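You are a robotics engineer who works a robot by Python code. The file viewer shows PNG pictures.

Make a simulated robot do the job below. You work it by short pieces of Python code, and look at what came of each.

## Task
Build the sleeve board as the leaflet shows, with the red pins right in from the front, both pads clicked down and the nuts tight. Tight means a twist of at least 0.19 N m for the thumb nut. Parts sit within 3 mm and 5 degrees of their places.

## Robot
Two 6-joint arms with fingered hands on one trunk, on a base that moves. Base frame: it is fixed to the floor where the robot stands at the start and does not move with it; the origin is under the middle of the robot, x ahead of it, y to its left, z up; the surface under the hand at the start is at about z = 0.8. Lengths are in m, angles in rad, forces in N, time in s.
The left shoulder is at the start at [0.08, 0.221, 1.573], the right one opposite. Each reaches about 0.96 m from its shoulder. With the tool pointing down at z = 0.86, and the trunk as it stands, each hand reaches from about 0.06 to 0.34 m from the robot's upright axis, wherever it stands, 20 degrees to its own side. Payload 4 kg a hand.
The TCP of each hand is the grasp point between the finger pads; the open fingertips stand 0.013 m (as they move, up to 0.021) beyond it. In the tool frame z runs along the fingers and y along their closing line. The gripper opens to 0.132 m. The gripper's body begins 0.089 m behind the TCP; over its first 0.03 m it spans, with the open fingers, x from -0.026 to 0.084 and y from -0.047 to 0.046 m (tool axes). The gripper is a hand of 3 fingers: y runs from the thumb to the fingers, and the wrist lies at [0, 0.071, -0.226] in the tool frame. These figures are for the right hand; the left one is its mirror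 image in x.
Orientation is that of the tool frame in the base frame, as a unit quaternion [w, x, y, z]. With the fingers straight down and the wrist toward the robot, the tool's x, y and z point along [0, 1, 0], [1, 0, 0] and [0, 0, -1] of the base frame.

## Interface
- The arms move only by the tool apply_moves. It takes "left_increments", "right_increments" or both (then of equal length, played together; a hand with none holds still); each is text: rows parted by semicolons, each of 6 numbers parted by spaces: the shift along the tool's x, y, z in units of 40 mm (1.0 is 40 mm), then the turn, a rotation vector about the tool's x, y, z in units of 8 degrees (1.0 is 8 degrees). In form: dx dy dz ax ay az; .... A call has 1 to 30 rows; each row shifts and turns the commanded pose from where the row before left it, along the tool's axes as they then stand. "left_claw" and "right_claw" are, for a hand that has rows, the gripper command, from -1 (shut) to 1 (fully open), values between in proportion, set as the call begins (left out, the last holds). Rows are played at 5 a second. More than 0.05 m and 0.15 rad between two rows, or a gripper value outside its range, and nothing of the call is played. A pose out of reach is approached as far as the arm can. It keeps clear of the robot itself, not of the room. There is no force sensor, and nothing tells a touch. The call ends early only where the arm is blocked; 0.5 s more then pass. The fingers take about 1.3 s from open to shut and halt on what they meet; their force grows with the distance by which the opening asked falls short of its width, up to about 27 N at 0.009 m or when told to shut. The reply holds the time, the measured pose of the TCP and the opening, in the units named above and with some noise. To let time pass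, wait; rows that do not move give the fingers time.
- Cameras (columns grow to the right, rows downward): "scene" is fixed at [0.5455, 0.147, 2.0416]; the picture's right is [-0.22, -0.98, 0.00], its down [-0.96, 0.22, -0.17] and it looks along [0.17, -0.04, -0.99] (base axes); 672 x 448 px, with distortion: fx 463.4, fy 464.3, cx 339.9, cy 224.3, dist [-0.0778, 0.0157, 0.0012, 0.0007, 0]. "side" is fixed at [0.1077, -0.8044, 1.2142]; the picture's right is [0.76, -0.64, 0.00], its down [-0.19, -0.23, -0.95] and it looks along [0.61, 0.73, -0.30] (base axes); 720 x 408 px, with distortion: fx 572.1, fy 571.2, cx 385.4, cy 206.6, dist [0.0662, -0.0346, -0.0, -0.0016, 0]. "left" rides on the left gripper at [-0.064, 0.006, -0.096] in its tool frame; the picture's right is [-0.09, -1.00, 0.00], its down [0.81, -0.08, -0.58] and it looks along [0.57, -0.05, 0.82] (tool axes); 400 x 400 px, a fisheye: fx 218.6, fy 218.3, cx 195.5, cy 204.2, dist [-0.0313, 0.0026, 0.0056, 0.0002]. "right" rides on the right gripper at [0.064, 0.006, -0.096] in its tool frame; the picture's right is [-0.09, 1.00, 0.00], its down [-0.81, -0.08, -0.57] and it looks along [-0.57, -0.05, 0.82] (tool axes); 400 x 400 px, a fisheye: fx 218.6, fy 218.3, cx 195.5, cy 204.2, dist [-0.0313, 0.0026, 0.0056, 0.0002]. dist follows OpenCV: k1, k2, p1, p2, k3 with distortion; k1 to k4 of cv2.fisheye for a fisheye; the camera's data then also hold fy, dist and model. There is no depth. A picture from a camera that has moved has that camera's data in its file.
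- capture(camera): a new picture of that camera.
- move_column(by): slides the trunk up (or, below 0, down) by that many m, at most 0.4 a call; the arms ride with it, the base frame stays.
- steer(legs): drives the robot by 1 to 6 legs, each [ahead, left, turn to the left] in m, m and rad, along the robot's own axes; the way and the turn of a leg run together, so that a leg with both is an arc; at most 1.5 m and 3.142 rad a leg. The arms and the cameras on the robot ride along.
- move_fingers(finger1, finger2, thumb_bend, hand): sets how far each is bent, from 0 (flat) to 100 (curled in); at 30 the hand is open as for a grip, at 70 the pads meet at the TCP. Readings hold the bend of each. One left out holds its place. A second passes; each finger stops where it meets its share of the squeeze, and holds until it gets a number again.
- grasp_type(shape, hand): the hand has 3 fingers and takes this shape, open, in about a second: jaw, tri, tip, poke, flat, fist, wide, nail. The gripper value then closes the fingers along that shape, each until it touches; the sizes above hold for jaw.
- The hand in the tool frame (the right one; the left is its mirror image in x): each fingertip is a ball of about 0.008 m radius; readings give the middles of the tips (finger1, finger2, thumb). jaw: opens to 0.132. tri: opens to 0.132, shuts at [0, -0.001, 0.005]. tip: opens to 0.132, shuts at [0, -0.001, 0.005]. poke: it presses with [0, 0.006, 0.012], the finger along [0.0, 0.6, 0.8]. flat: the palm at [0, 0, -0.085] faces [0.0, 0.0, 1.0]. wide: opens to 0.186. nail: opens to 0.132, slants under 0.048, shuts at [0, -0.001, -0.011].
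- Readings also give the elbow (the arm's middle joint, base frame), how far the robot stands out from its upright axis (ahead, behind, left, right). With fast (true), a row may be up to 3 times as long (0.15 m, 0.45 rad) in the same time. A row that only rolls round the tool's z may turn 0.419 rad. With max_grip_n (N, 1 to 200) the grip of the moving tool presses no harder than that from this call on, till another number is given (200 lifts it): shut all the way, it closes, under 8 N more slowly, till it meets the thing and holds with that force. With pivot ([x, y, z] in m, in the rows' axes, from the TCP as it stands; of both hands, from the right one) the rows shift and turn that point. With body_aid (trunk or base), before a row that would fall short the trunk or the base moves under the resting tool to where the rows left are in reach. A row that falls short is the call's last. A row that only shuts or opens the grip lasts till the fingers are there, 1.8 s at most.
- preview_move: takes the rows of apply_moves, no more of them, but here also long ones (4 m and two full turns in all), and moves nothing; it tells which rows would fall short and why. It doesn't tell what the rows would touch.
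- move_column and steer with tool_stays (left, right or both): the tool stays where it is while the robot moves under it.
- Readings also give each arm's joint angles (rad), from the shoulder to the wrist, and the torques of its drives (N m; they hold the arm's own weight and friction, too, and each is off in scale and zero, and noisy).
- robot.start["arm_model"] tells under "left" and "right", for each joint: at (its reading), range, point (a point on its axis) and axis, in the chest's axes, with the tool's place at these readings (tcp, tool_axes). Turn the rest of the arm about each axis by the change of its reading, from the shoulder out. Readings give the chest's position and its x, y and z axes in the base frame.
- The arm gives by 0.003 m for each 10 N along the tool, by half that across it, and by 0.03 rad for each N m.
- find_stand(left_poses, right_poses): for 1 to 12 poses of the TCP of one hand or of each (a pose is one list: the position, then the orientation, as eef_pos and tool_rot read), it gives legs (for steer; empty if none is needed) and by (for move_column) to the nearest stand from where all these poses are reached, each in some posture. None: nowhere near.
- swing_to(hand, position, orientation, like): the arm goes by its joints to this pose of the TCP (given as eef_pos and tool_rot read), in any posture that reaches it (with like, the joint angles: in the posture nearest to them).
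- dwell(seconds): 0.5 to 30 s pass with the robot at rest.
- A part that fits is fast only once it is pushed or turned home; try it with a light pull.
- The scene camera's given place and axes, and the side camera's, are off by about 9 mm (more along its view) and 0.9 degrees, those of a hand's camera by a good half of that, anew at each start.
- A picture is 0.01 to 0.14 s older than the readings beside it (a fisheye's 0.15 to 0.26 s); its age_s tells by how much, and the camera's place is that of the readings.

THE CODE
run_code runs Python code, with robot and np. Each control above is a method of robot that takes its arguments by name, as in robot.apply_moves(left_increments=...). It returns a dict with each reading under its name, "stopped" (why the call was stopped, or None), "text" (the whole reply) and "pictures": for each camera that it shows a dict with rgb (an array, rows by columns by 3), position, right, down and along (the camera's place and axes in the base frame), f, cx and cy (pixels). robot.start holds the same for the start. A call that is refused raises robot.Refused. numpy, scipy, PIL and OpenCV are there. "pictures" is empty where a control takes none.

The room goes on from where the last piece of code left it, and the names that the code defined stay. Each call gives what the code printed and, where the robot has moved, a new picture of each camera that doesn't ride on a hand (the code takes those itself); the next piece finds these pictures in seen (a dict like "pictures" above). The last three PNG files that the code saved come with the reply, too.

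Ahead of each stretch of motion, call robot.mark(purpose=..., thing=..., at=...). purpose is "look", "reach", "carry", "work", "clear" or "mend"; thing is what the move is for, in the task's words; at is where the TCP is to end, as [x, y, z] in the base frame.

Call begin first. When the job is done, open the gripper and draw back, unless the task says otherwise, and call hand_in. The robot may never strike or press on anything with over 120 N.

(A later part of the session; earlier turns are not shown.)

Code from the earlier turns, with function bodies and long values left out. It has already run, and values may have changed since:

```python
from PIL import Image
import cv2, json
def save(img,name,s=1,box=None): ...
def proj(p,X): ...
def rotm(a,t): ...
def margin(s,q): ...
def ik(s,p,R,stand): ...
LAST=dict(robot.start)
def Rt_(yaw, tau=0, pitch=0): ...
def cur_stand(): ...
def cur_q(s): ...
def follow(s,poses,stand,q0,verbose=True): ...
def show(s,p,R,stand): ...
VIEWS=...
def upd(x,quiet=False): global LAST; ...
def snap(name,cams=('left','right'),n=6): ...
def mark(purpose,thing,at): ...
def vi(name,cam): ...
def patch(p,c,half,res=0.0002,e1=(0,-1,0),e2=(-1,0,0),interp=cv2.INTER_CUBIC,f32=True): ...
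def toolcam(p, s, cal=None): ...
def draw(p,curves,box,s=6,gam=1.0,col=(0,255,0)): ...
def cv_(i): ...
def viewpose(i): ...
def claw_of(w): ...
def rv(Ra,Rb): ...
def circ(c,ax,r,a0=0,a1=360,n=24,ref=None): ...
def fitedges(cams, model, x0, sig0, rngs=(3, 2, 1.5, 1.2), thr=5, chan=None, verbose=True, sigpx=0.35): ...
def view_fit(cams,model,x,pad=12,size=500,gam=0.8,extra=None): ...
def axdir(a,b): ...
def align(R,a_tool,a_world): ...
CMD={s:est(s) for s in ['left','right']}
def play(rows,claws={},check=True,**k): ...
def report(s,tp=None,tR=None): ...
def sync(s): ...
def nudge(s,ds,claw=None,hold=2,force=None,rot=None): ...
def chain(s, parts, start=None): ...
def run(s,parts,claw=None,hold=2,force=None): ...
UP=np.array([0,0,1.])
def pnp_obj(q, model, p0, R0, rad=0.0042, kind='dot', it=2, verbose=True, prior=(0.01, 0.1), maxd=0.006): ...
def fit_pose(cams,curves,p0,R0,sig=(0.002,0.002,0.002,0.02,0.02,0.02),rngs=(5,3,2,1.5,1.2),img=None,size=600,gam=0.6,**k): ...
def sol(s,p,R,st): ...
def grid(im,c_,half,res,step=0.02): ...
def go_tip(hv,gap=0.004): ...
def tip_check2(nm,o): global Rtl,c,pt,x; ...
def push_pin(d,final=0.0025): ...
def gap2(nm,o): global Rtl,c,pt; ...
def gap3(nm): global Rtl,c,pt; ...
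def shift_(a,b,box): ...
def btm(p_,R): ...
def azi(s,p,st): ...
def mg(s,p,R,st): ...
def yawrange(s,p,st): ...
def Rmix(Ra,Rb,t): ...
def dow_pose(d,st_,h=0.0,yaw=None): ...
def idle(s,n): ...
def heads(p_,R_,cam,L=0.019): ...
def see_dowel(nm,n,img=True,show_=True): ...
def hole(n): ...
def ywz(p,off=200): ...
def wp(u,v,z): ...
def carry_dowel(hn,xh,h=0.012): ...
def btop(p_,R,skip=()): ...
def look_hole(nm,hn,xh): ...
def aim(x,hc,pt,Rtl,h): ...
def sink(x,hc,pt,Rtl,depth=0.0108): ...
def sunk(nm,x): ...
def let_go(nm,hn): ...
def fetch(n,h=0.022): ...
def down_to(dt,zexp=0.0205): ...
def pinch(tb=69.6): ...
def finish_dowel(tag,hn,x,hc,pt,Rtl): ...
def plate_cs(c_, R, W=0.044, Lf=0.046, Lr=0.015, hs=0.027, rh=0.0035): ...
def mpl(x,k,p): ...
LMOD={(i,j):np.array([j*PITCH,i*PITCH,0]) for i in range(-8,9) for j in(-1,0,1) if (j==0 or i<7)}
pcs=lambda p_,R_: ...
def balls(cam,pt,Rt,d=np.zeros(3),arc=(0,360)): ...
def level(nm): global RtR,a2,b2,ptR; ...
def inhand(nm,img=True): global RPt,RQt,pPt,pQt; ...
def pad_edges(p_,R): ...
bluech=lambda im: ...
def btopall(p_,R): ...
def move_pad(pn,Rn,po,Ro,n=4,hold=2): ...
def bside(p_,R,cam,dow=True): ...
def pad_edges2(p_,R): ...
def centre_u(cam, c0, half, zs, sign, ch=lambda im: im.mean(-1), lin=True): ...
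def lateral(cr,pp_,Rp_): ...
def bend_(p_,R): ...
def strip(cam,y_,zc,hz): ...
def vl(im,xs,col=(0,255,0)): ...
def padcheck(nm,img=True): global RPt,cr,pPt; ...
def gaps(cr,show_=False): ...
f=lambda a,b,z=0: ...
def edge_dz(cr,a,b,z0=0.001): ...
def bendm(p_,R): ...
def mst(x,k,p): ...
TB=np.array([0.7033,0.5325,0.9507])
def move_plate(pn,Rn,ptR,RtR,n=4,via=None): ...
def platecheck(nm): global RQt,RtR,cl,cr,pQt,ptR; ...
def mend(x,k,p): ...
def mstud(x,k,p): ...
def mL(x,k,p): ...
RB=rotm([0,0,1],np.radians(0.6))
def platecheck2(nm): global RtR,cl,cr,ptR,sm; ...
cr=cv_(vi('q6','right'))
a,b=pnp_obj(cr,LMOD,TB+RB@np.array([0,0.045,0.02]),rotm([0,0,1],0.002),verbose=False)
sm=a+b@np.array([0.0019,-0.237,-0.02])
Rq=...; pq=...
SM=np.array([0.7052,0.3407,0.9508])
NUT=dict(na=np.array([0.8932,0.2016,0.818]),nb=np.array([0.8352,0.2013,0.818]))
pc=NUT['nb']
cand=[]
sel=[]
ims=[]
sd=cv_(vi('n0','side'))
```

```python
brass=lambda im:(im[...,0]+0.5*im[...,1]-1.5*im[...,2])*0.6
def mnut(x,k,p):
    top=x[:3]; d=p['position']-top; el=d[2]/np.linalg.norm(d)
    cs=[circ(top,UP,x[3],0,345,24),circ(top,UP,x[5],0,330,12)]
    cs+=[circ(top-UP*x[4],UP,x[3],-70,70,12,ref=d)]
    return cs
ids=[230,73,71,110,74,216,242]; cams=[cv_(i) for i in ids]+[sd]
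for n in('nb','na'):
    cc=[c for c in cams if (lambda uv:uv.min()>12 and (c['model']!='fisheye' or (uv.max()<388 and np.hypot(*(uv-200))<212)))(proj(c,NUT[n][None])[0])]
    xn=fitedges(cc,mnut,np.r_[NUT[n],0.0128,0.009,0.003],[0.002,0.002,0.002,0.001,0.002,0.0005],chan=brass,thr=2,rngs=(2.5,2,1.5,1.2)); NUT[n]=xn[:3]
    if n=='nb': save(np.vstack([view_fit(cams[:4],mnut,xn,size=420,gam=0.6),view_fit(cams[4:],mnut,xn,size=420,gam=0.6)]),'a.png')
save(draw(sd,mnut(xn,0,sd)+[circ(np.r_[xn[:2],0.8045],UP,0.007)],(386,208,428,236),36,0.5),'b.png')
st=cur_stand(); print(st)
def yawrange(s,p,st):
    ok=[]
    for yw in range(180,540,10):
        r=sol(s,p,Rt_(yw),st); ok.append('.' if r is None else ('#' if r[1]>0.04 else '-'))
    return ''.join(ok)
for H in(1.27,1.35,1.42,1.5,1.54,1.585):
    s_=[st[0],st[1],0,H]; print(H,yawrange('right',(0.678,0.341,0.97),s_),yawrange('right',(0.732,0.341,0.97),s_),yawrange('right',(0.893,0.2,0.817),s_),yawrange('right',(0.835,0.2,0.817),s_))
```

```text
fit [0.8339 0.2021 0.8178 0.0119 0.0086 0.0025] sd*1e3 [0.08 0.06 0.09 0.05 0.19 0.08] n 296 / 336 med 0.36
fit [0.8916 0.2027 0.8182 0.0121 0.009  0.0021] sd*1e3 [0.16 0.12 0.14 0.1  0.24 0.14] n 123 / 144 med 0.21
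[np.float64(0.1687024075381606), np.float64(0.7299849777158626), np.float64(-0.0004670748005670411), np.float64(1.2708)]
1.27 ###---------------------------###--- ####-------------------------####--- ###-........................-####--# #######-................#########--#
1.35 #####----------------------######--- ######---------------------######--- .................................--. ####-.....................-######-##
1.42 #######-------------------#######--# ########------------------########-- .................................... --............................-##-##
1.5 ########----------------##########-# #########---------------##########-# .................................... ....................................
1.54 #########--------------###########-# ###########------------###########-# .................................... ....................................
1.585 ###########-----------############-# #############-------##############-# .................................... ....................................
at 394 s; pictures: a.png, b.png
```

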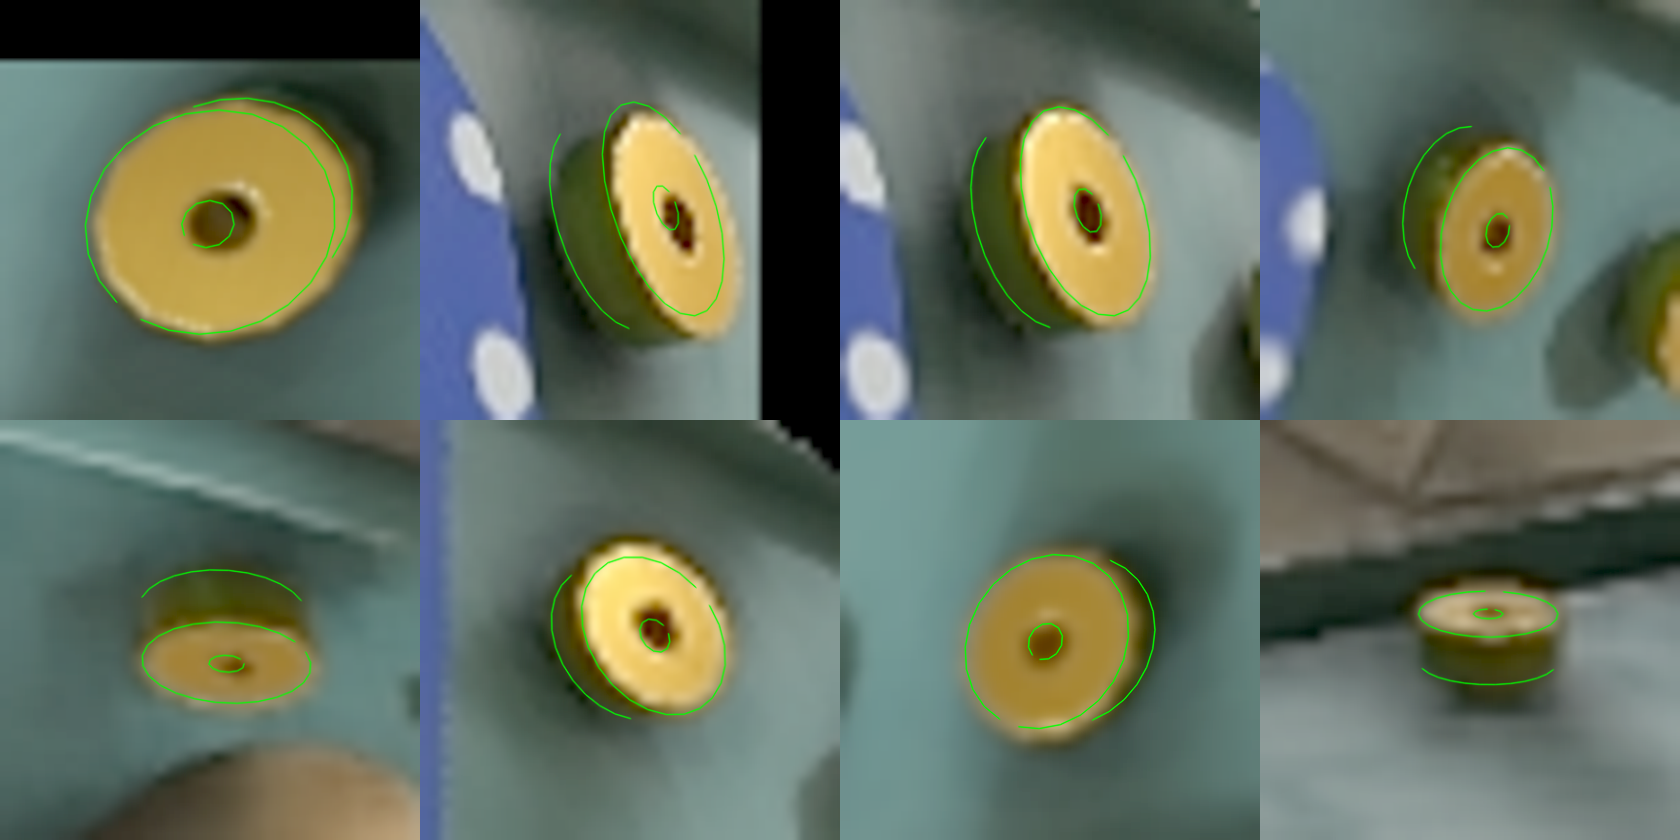

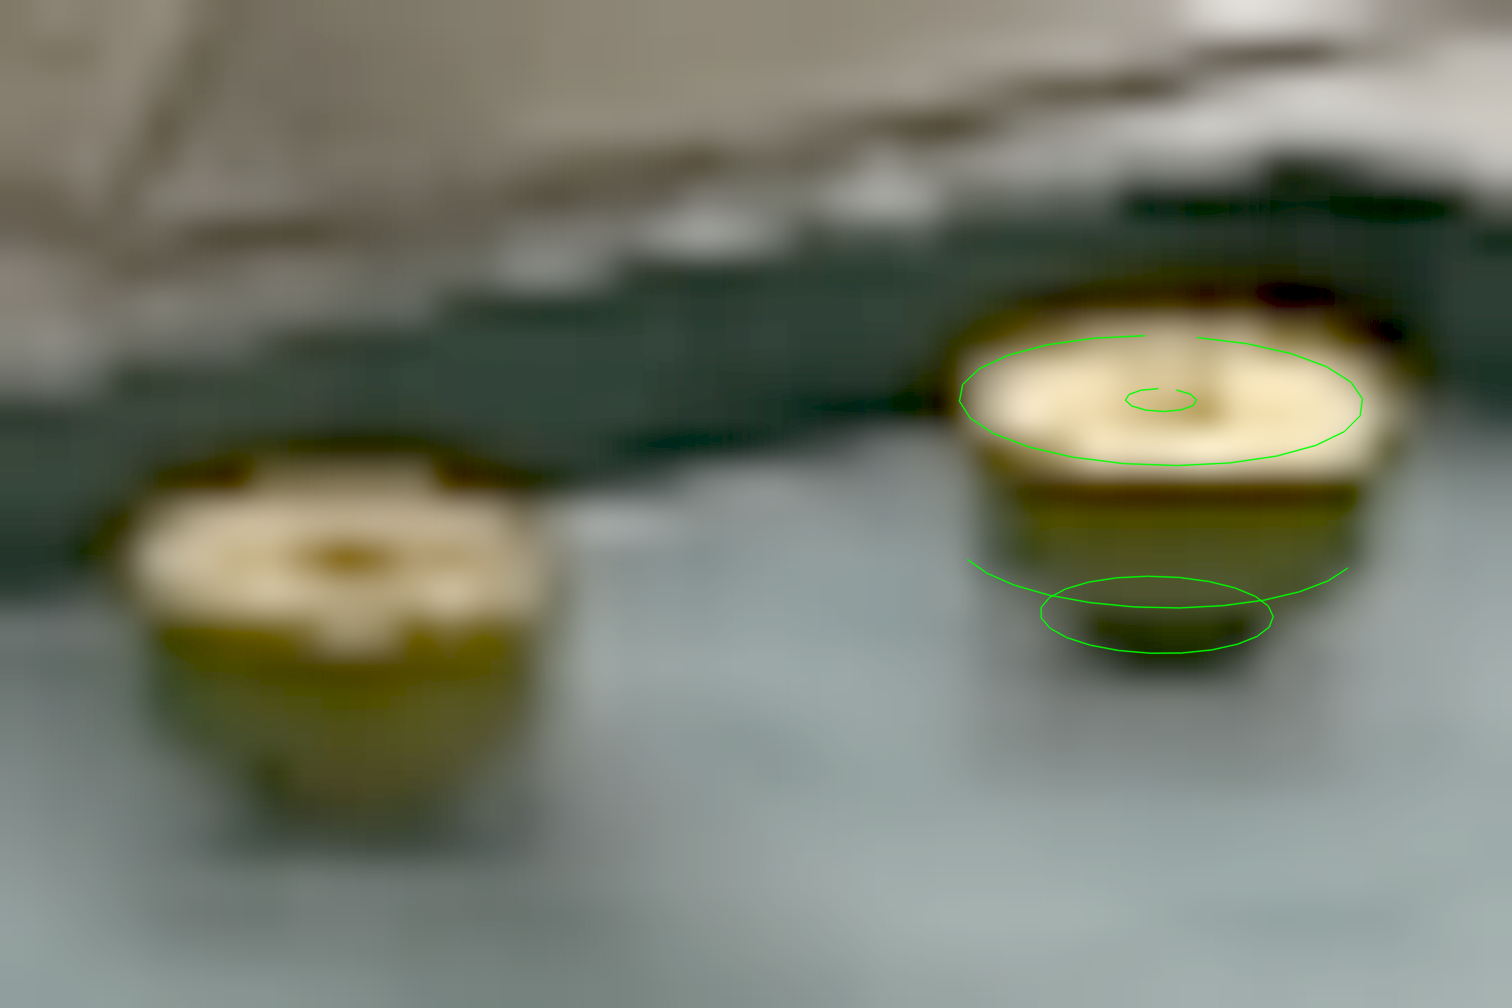

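```python
def rng_(p,st_,mm=0.05,el=0.3):
    out=[]
    for yw in range(160,560,5):
        so=ik('right',np.array(p,float),Rt_(yw),st_)
        if not so: out.append(('.',None)); continue
        q=so[0]; m=margin('right',q); m[2]=q[2]-el
        out.append(('#' if m.min()>mm else str(int(m.argmin())),q))
    return out
for H in(1.52,1.585):
  for (u,v) in((0.169,0.73),(0.169,0.80),(0.169,0.86),(0.12,0.73),(0.09,0.73),(0.06,0.73)):
    s_=[u,v,0,H]
    print(H,u,v,''.join(o[0] for o in rng_((0.678,0.341,0.97),s_)),''.join(o[0] for o in rng_((0.732,0.341,0.97),s_)))
o=rng_((0.732,0.341,0.97),[0.169,0.73,0,1.585])
for k in range(0,80,4): print(160+5*k,o[k][1].round(2) if o[k][1] is not None else None)
print(LAST['trunk travel left (down, up)'])
```

```text
1.52 0.169 0.73 55###################444444444444444444444444444444####################555###### 55#####################444444444444444444444444444#####################555######
1.52 0.169 0.8 ####################44444444444444444444444444444####################555######## 5######################4444444444444444444444444######################555#######
1.52 0.169 0.86 ####################444444444444444444444444444#####################555######### #########################444444422222444444##########################555########
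1.52 0.12 0.73 55#####################444444444444444444444444444#####################555###### 555#######################4444444444444444444444#######################5555#####
1.52 0.09 0.73 555#####################4444444444444444444444444######################5555##### 555#########################..................2#########################555#####
1.52 0.06 0.73 555########################44444444444444444444########################5555##### 555###################..............................2###################555#####
1.585 0.169 0.73 55#######################44444444444444444444444#######################555###### 55###########################444444444444444###########################555######
1.585 0.169 0.8 #########################44444444444444444444########################555######## 5############################............2############################555#######
1.585 0.169 0.86 ####################################################################555######### #####################..........................2#####################555########
1.585 0.12 0.73 55###########################4444444444444444##########################555###### 55#######################2......................2#######################55######
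1.585 0.09 0.73 55#############################2..........#############################555###### 555#################2.................................##################555#####
1.585 0.06 0.73 55######################2........................2######################55###### 555#############..........................................2#############555#####
160 [ 0.33  0.17  1.42 -0.02 -0.9  -3.12]
180 [ 0.38  0.19  1.41  0.3  -0.96  2.67]
200 [ 0.43  0.22  1.36  0.53 -1.11  2.24]
220 [ 0.46  0.28  1.27  0.65 -1.3   1.89]
240 [ 0.47  0.36  1.17  0.7  -1.5   1.59]
260 [ 0.46  0.44  1.04  0.67 -1.69  1.29]
280 [ 0.44  0.52  0.91  0.57 -1.84  0.99]
300 [ 0.41  0.6   0.78  0.42 -1.94  0.67]
320 [ 0.37  0.66  0.67  0.22 -2.    0.35]
340 [ 0.33  0.68  0.63  0.01 -2.01  0.02]
360 [ 0.29  0.66  0.67 -0.21 -2.   -0.31]
380 [ 0.25  0.61  0.76 -0.4  -1.95 -0.64]
400 [ 0.22  0.53  0.89 -0.56 -1.85 -0.96]
420 [ 0.2   0.45  1.03 -0.66 -1.7  -1.26]
440 [ 0.19  0.37  1.15 -0.7  -1.52 -1.56]
460 [ 0.2   0.29  1.26 -0.66 -1.32 -1.86]
480 [ 0.23  0.23  1.35 -0.55 -1.12 -2.2 ]
500 [ 0.28  0.19  1.4  -0.33 -0.97 -2.62]
520 [ 0.33  0.17  1.42 -0.02 -0.9  -3.12]
540 [ 0.38  0.19  1.41  0.3  -0.96  2.67]
[-0.523, 0.317]
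at 394 s; pictures: none, as the robot has not moved
```

```python
c0=(0.88,0.205,0.818); out=[]
for i in(242,216):
    im,X,uv=patch(cv_(i),c0,(0.06,0.07),0.00016); out.append(grid(255*(np.clip(im,0,255)/255)**0.7,c0,(0.06,0.07),0.00016,0.01))
save(np.hstack(out),'a.png')
for yw in(180,190,200,205,210): show('right',(0.893,0.2025,0.8188),Rt_(yw),st)
for yw in(180,200): show('right',(0.893,0.2025,0.86),Rt_(yw),st)
```

```text
right (0.893, 0.2025, 0.8188) [ 0.49  0.87  0.76  0.36 -1.03  2.56] m 0.44 B m 0.08 elb [0.52 0.36 1.06]
right (0.893, 0.2025, 0.8188) [ 0.5   0.91  0.69  0.47 -1.07  2.35] m 0.65 B m 0.19 elb [0.52 0.36 1.07]
right (0.893, 0.2025, 0.8188) [ 0.52  0.96  0.58  0.57 -1.12  2.14] m 0.55 B m 0.29 elb [0.53 0.35 1.09]
right (0.893, 0.2025, 0.8188) [ 0.52  1.    0.51  0.61 -1.14  2.03] m 0.47 B m 0.33 elb [0.53 0.34 1.1 ]
right (0.893, 0.2025, 0.8188) [ 0.53  1.06  0.39  0.65 -1.15  1.91] m 0.35 B m 0.35 elb [0.54 0.34 1.12]
right (0.893, 0.2025, 0.86) [ 0.49  0.87  0.88  0.34 -1.14  2.61] m 0.39 B m 0.06 elb [0.52 0.36 1.06]
right (0.893, 0.2025, 0.86) [ 0.52  0.95  0.73  0.54 -1.24  2.21] m 0.70 B m 0.26 elb [0.53 0.35 1.08]
at 394 s; pictures: a.png
```

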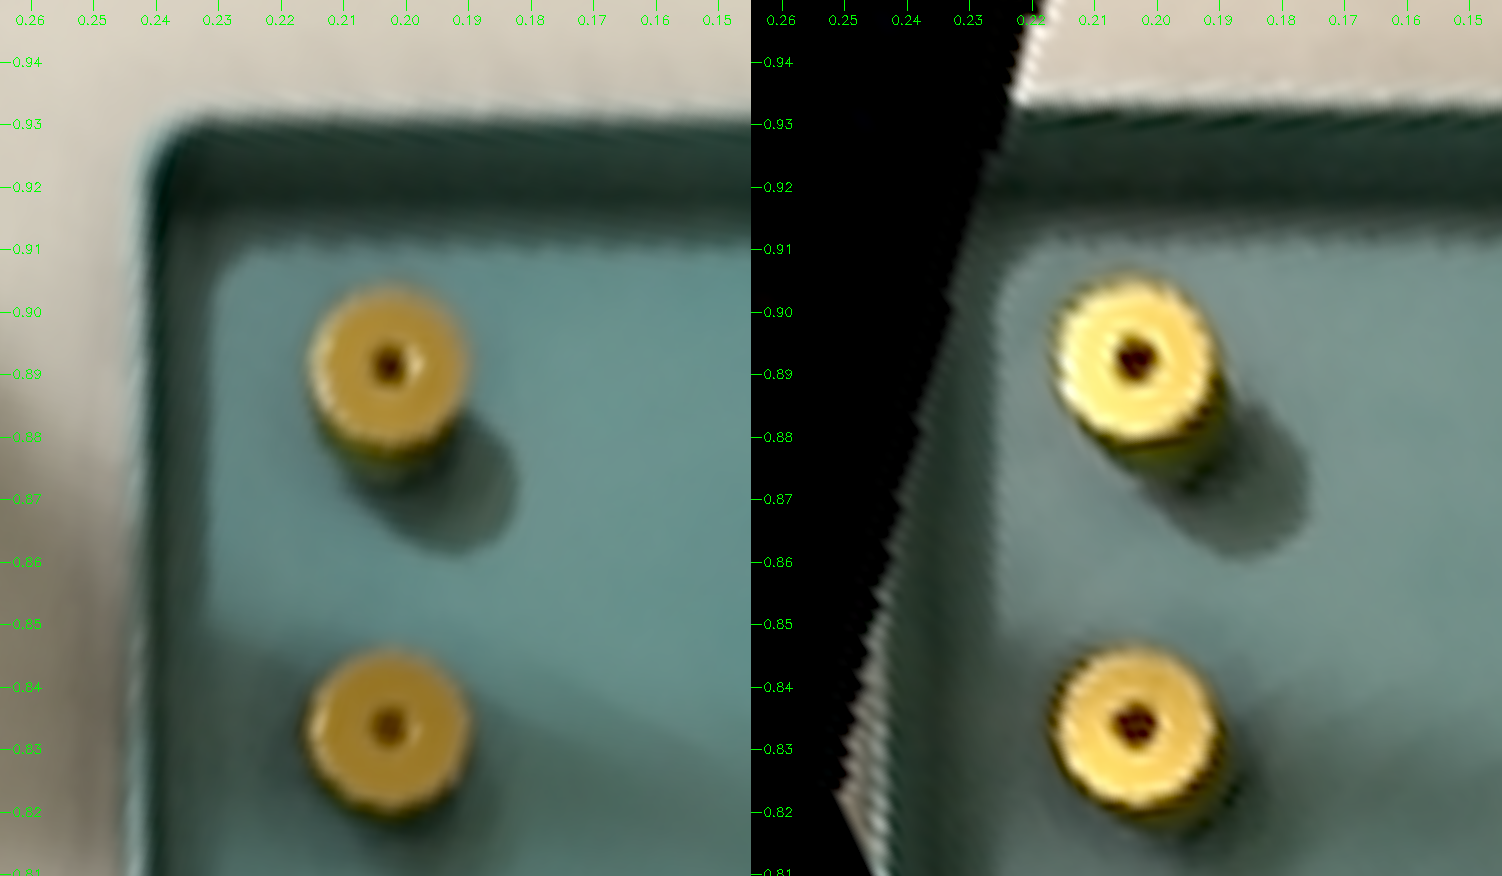

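```python
NUT['na']=np.array([0.8922,0.2026,0.8184]); NUT['nb']=np.array([0.8340,0.2024,0.8184])
GN=np.array([0,0.001,0.0003]); Rn=Rt_(200); tg=NUT['na']-Rn@GN
pR,RR=CMD['right']; mark('reach','thumb nut',tg)
run('right',[([(pR+UP*0.03,RR)],dict(n=2,ease=0))],hold=0)
parts=[([(np.array([0.76,0.265,0.98]),Rt_(189)),(np.array([0.872,0.208,0.905]),Rt_(198)),(tg+UP*0.026,Rn)],dict(ease=2))]
rows,PP=chain('right',parts); print(len(rows),follow('right',PP,st,cur_q('right'),verbose=False))
run('right',parts,claw=claw_of(0.027),hold=2,force=18)
def nut_cs(top,ax,cam,r=0.0127,hole=True,side=True):
    d=cam['position']-top; cs=[circ(top,ax,r,0,345,24,ref=d)]
    if hole: cs+=[circ(top,ax,0.003,0,330,12,ref=d)]
    if side: cs+=[circ(top-ax*0.0095,ax,r,-60,60,10,ref=d)]
    return cs
def see_nut(nm,n):
    snap(nm,('right',),n=8); i=vi(nm,'right'); c=cv_(i); pt,Rtl=viewpose(i)
    m=lambda x,k,p:nut_cs(x[:3],UP,p,x[3])
    x=fitedges([c],m,np.r_[NUT[n],0.0127],[0.003,0.003,0.0003,0.0005],chan=brass,thr=2,rngs=(6,4,3,2,1.5))
    dt=Rtl.T@(x[:3]-pt); print('nut in tool',(dt*1000).round(1))
    save(draw(c,m(x,0,c),(120,110,280,250),8,0.7),'a.png'); return dt
dt=see_nut('n1','na')
```

```text
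right t 395.1 p [0.7074 0.3533 0.9931] err mm [0.4 0.5 1.2] deg [ 0.08  0.03 -0.02] | vs cmd [0.4 0.5 1.2] [ 0.08  0.03 -0.02] w 0.0983 tips [[0.0115, 0.0567, 0.005], [-0.0121, 0.0579, 0.0052], [-0.0002, -0.0574, 0.004]] q [ 0.38  0.47  2.09  0.27 -1.91  2.91] tq [-0.27 18.77  4.18  0.54  0.51 -0.04]
10 (array([ 0.5144,  0.9478,  0.6884,  0.5506, -1.1985,  2.1899]), np.float64(0.12518742480864375), np.float64(0.20191583276278546))
right t 397.6 p [0.8934 0.2044 0.8442] err mm [ 0.2  1.4 -0.5] deg [ 0.19  0.13 -0.06] | vs cmd [ 0.2  1.4 -0.5] [ 0.19  0.13 -0.06] w 0.0283 tips [[0.0121, 0.0221, 0.0055], [-0.012, 0.0224, 0.0049], [-0.0001, -0.023, 0.0038]] q [ 0.52  0.93  0.74  0.55 -1.23  2.21] tq [-0.4  26.62  6.79  0.79  0.5  -0.13]
fit [0.8918 0.2019 0.8183 0.0121] sd*1e3 [0.07 0.15 0.3  0.06] n 41 / 46 med 0.18
nut in tool [ 3.1  1.6 26. ]
at 398 s; pictures: scene, side, a.png
```

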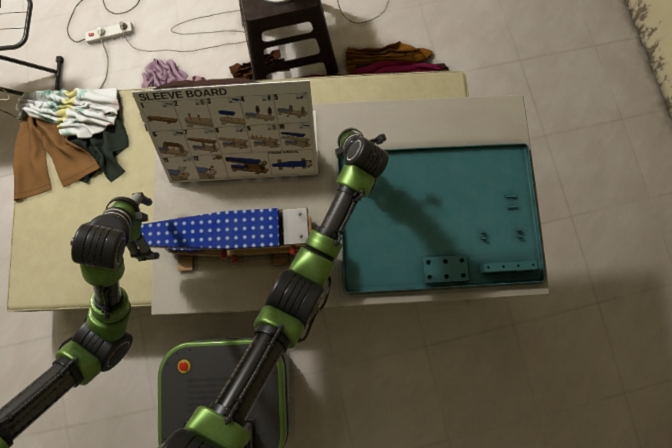

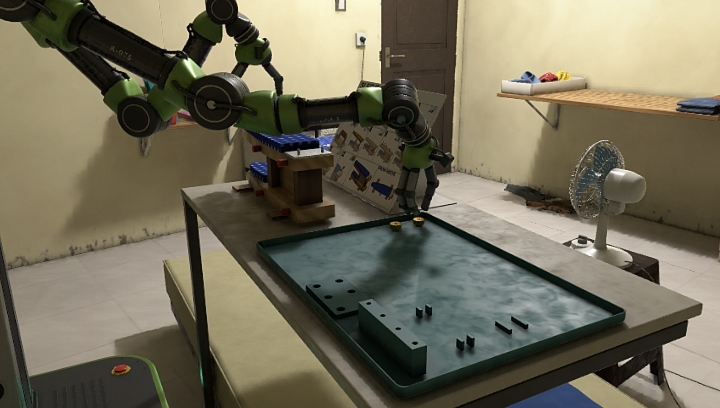

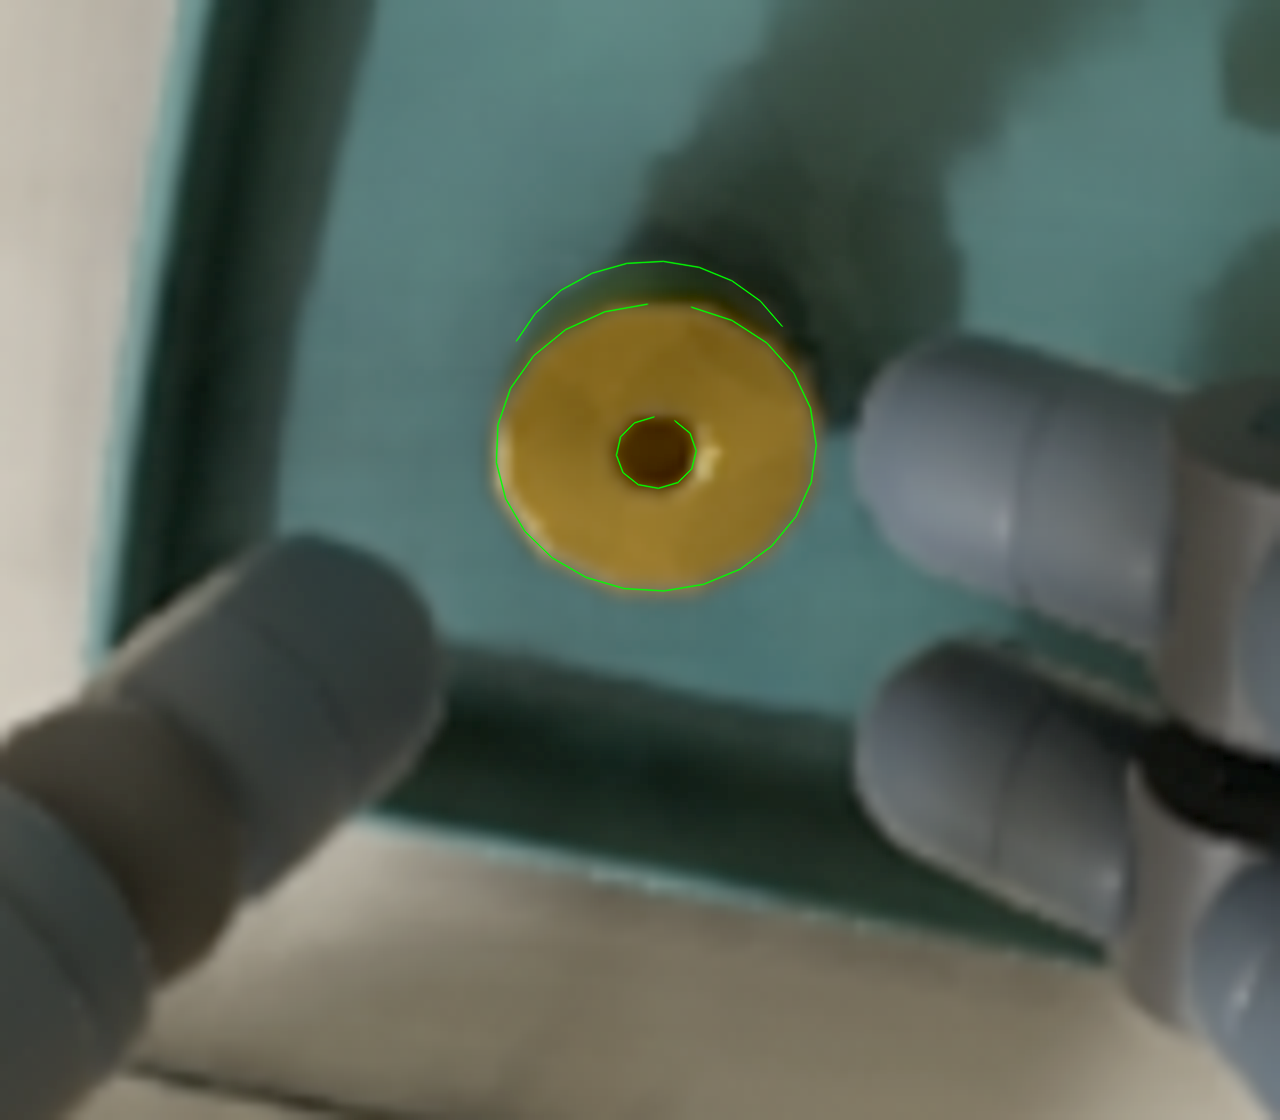

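```python
p,R=CMD['right']; t1=p+R@np.array([0.0026,0.0011,0.008]); t2=p+R@np.array([0.0026,0.0011,0.0255])
run('right',[([(t1,R),(t2,R)],dict(n=4,ease=0))],hold=2)
dt=see_nut('n2','na')
```

```text
right t 399.6 p [0.8928 0.2003 0.8198] err mm [-0.1  0.2  0.6] deg [ 0.12  0.11 -0.03] | vs cmd [-0.1  0.2  0.6] [ 0.12  0.11 -0.03] w 0.0283 tips [[0.0121, 0.0221, 0.0055], [-0.012, 0.0224, 0.0049], [-0.0001, -0.023, 0.0038]] q [ 0.52  0.94  0.64  0.57 -1.16  2.15] tq [-0.09 27.27  6.39  0.79  0.27 -0.1 ]
fit [0.8911 0.2021 0.8183 0.0124] sd*1e3 [0.07 0.19 0.29 0.06] n 44 / 46 med 0.19
nut in tool [-1.9  0.6  2.2]
at 400 s; pictures: scene, side, a.png
```

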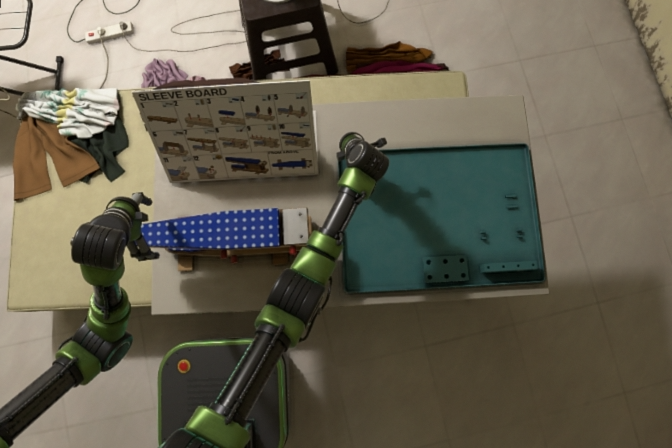

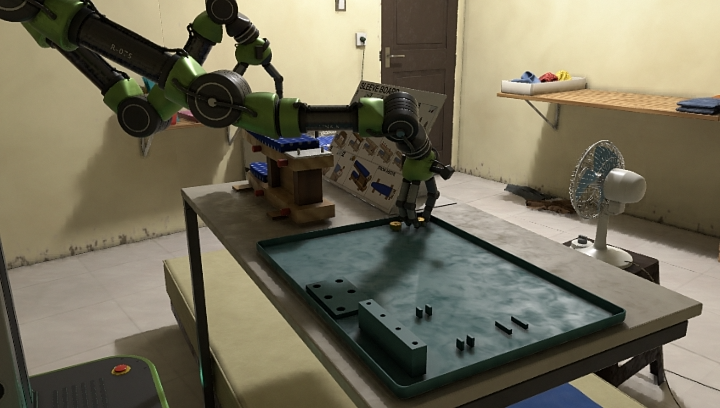

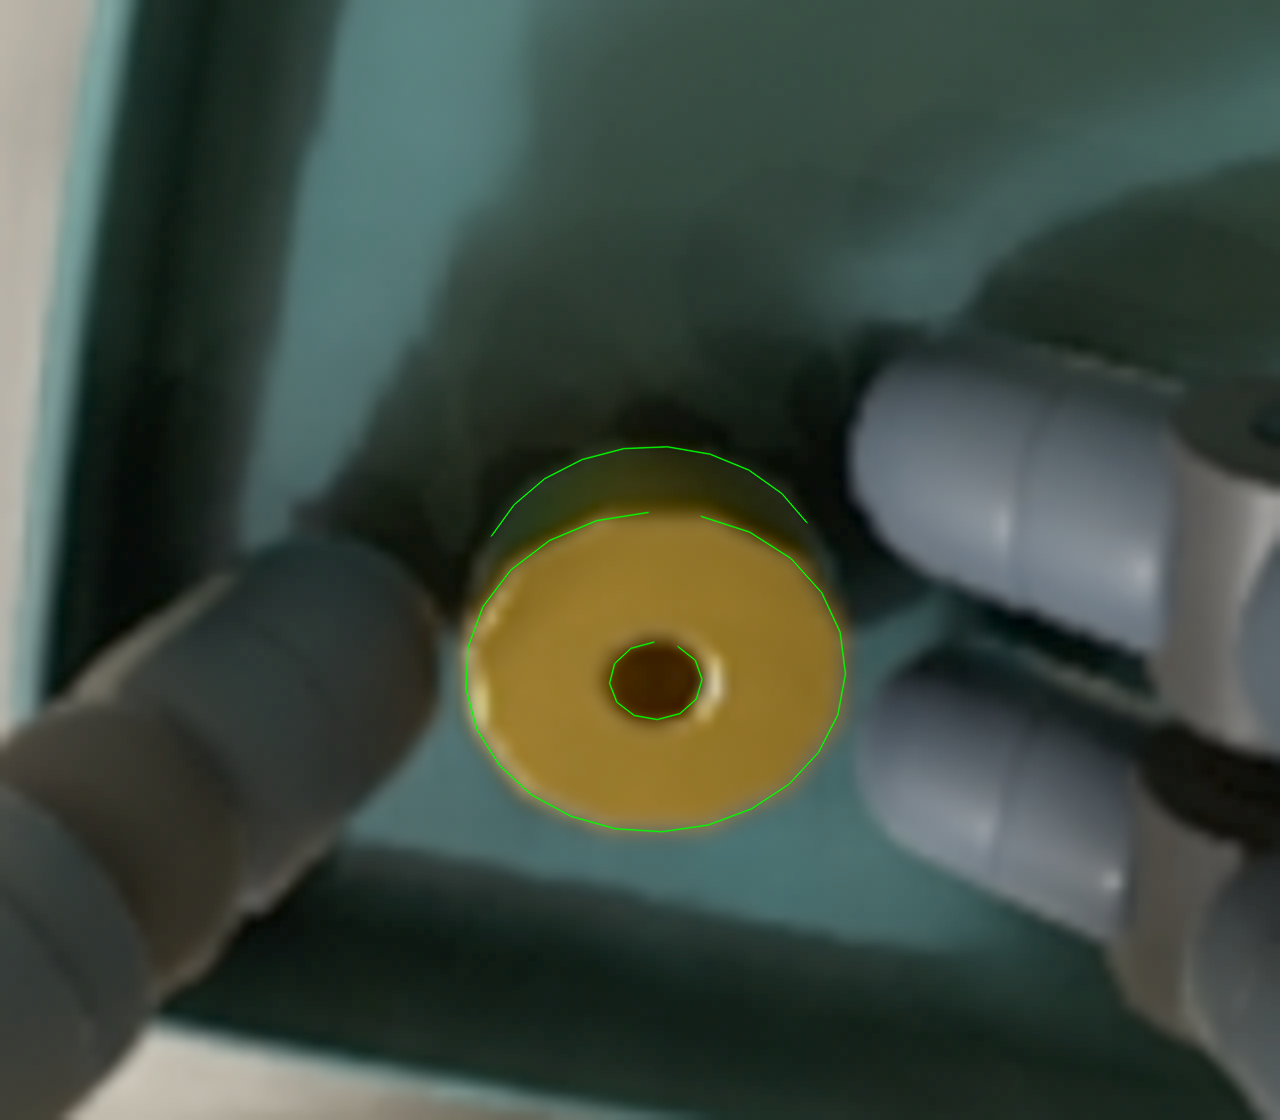

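```python
play({'right':np.zeros((2,6))},{'right':claw_of(0.006)},max_grip_n=18); report('right')
def nut_inhand(nm,x0=None,img=True):
    snap(nm,('right',),n=8); q=toolcam(VIEWS[vi(nm,'right')]['pic'],'right')
    def m(x,k,p):
        ax=-axdir(x[3],x[4]); d=p['position']-x[:3]
        return [circ(x[:3],ax,0.0122,-50,50,10,ref=d),circ(x[:3],ax,0.0122,125,235,10,ref=d),circ(x[:3],ax,0.0122,60,125,6,ref=d),circ(x[:3],ax,0.0122,235,300,6,ref=d),circ(x[:3],ax,0.003,0,330,12,ref=d),circ(x[:3]-ax*0.0095,ax,0.0122,-35,35,8,ref=d)]
    x=fitedges([q],m,[0,0.0015,0.0007,0,0] if x0 is None else x0,[0.001,0.002,0.002,0.04,0.04],chan=brass,thr=2,rngs=(4,3,2,1.5))
    if img: save(np.hstack([draw(q,m(x,0,q),(155,150,245,230),9,0.6),draw(q,[],(155,150,245,230),9,0.6)]),'a.png')
    return x
xn=nut_inhand('n3')
```

```text
right t 400.8 p [0.8927 0.1998 0.8199]  | vs cmd [-0.3 -0.3  0.7] [ 0.13  0.12 -0.03] w 0.0193 tips [[0.0118, 0.0144, 0.0046], [-0.0123, 0.0153, 0.005], [0.0004, -0.0151, 0.0027]] q [ 0.52  0.94  0.64  0.57 -1.16  2.15] tq [-0.18 27.08  6.33  0.77  0.35 -0.06]
fit [-0.0011  0.0032  0.0015 -0.042  -0.0677] sd*1e3 [ 0.3   0.06  0.49 13.4  16.65] n 39 / 52 med 0.21
at 401 s; pictures: scene, side, a.png
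```

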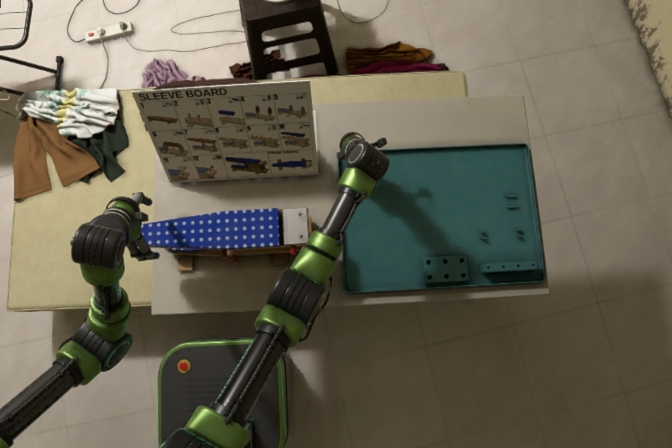

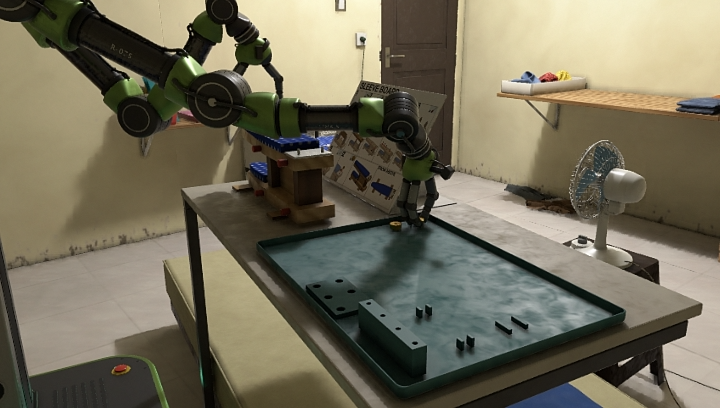

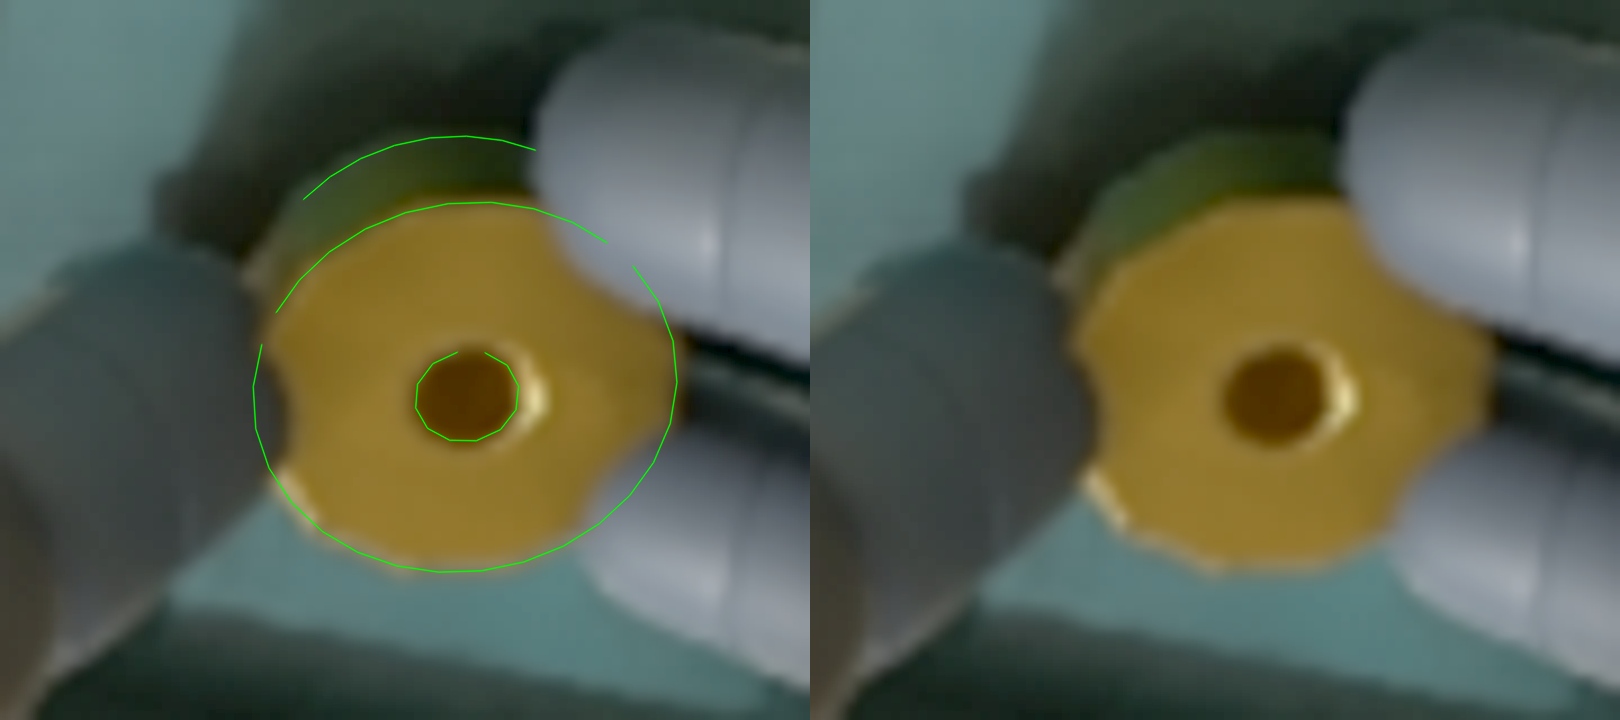

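```python
STUD=dict(far=SM+RB@np.array([0.027,0,0]),near=SM+RB@np.array([-0.027,0,0]))
mark('carry','thumb nut',STUD['far']+UP*0.033)
upd(robot.move_column(by=0.31)); sync('left'); sync('right'); st=cur_stand(); print(st,LAST['trunk travel left (down, up)'])
xn=nut_inhand('n4',xn); report('right')
def nut_pose(x,base,h,yaw):
    # tool pose that holds the nut upright with its underside h above the board
    ax=axdir(x[3],x[4]); R=align(Rt_(yaw),ax,[0,0,-1]); return np.array(base)+UP*(h+0.014)-R@x[:3],R
for yw in(285,295,300,305): show('right',*nut_pose(xn,STUD['far'],0.022,yw),st)
```

```text
sync left [ -0.3   0.3 308.8] [ 0.01 -0.01 -0.02]
sync right [ -1.   -0.9 310.5] [ 0.   -0.02 -0.01]
[np.float64(0.16905565244866327), np.float64(0.7291333803736849), np.float64(-0.0004670748005670411), np.float64(1.5809)] [-0.833, 0.007]
fit [-0.0018  0.0029  0.0031 -0.0264 -0.0874] sd*1e3 [ 0.23  0.07  0.4  12.56 17.73] n 43 / 52 med 0.29
right t 405.1 p [0.8926 0.2    1.1288]  | vs cmd [ 0.6  0.8 -0.9] [ 0.1   0.1  -0.03] w 0.0175 tips [[0.0118, 0.0144, 0.0046], [-0.0123, 0.0153, 0.005], [0.0004, -0.0151, 0.0027]] q [ 0.52  0.94  0.65  0.57 -1.16  2.15] tq [-0.76 27.17  6.89  0.7   0.3  -0.04]
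right [0.7331 0.3444 0.9897] [ 0.41  0.46  1.1   0.51 -1.91  0.98] m 0.10 B m 0.10 elb [0.43 0.43 1.26]
right [0.7325 0.3445 0.9897] [ 0.4   0.48  1.07  0.45 -1.97  0.82] m 0.03 B m 0.03 elb [0.43 0.43 1.27]
right [0.7321 0.3445 0.9897] [ 0.39  0.49  1.05  0.41 -2.    0.73] m 0.01 B m 0.01 elb [0.44 0.43 1.27]
right [0.7318 0.3445 0.9897] [ 0.39  0.5   1.03  0.37 -2.03  0.65] m -0.02 B m -0.02 elb [0.44 0.43 1.27]
at 405 s; pictures: scene, side, a.png
```

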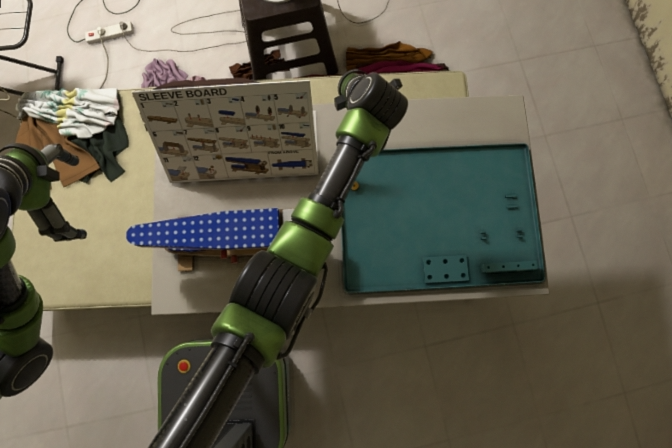

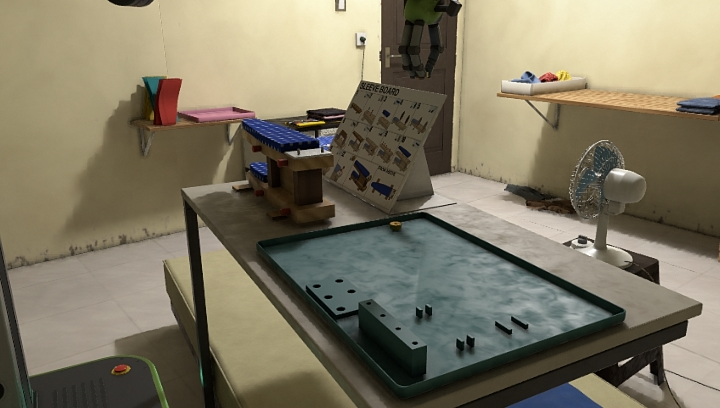

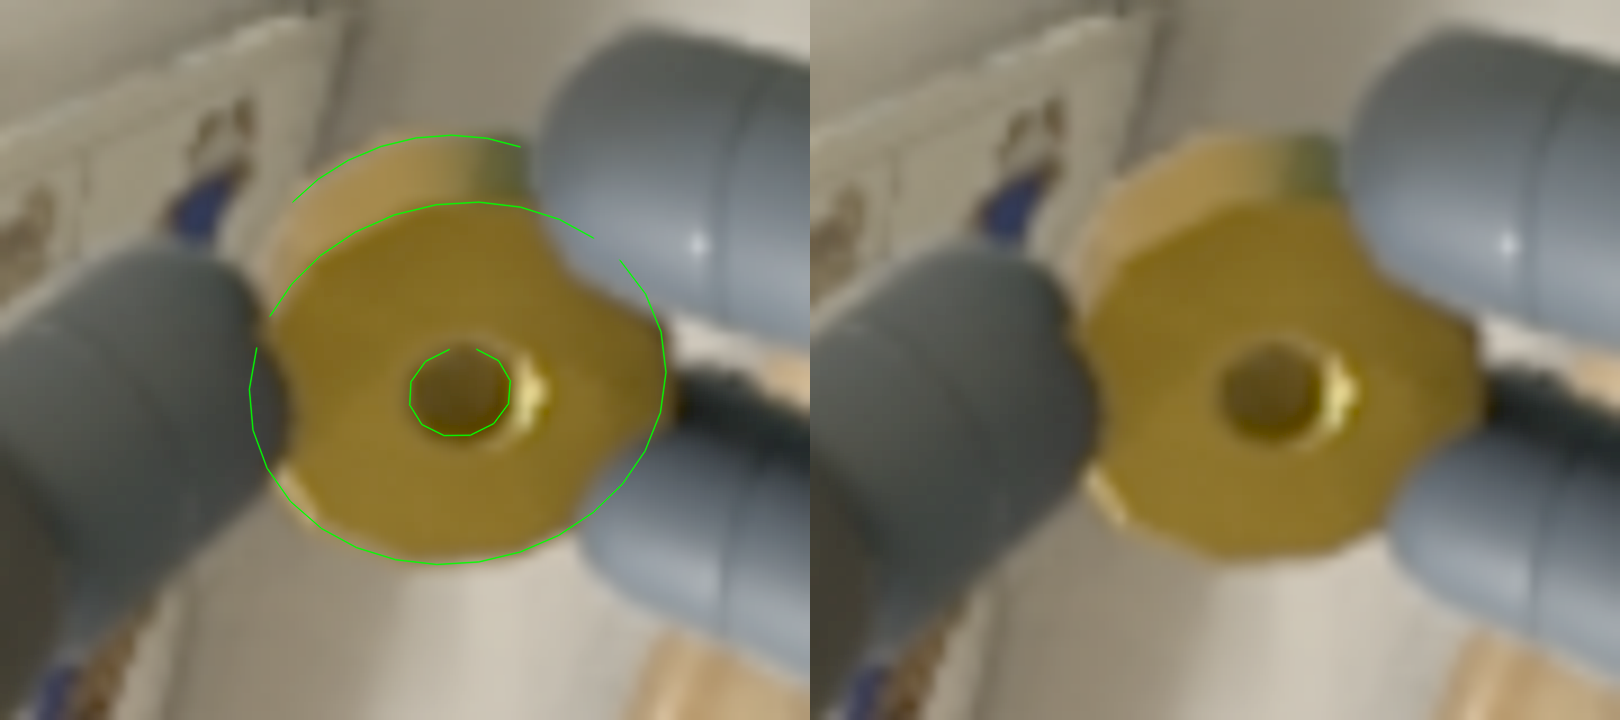

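```python
def nut_fit(q,x0,sx=0.0003):
    def m(x,k,p):
        ax=-axdir(x[3],x[4]); d=p['position']-x[:3]; r=x[5]
        return [circ(x[:3],ax,r,-75,10,10,ref=d),circ(x[:3],ax,r,140,235,12,ref=d),circ(x[:3],ax,r,80,100,3,ref=d),circ(x[:3],ax,0.0032,0,330,12,ref=d),circ(x[:3]-ax*x[6],ax,r,-60,10,10,ref=d)]
    x=fitedges([q],m,np.r_[x0[:5],0.0122,0.0098],[sx,0.002,0.002,0.03,0.05,0.0003,0.0005],thr=2,rngs=(3,2,1.5,1.2)); return x,m
q=toolcam(VIEWS[vi('n4','right')]['pic'],'right'); x,m=nut_fit(q,[-0.0005,0.003,0.001,0,-0.08]); save(draw(q,m(x,0,q),(155,150,245,230),9,0.6),'b.png')
xn=np.array([-0.0005,0.003,0.0011,-0.01,-0.08])
tg,Rg=nut_pose(xn,STUD['far'],0.022,286); pR,RR=CMD['right']
parts=[([(np.array([0.79,0.29,1.06]),Rmix(RR,Rg,0.6)),(tg+np.array([0.004,-0.004,0.022]),Rmix(RR,Rg,0.95)),(tg,Rg)],dict(ease=2))]
rows,PP=chain('right',parts); print(len(rows),follow('right',PP,st,cur_q('right'),verbose=False))
run('right',parts,hold=2)
snap('n5',('right','left','side'),n=10); cr=cv_(vi('n5','right'))
def pl_cs(p_,R_,cam=None,studs=()):
    cs=pcs(p_,R_)[:4]
    return cs
save(draw(cr,pl_cs(SM+UP*0.004,RB)+[circ(STUD[k]+UP*z,UP,0.003) for k in STUD for z in(0.004,0.017)],(0,0,400,400),4,0.7),'a.png')
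```

```text
fit [-0.0006  0.0031  0.0011 -0.0151 -0.0773  0.012   0.0099] sd*1e3 [ 0.28  0.07  0.44 14.08 21.84  0.1   0.35] n 38 / 47 med 0.20
13 (array([ 0.4054,  0.469 ,  1.0726,  0.5021, -1.9174,  0.9658]), np.float64(0.06926015119975815), np.float64(0.1127267046656204))
right t 408.1 p [0.7315 0.3441 0.9883] err mm [-0.3 -0.   0.6] deg [ 0.04  0.33 -0.1 ] | vs cmd [-0.3 -0.   0.6] [ 0.04  0.33 -0.1 ] w 0.0182 tips [[0.0118, 0.0144, 0.0046], [-0.0123, 0.0153, 0.005], [-0.0001, -0.0154, 0.0026]] q [ 0.41  0.46  1.1   0.5  -1.94  0.97] tq [-0.53 20.22  6.1   0.73 -0.17 -0.08]
at 408 s; pictures: scene, side, b.png, a.png
```

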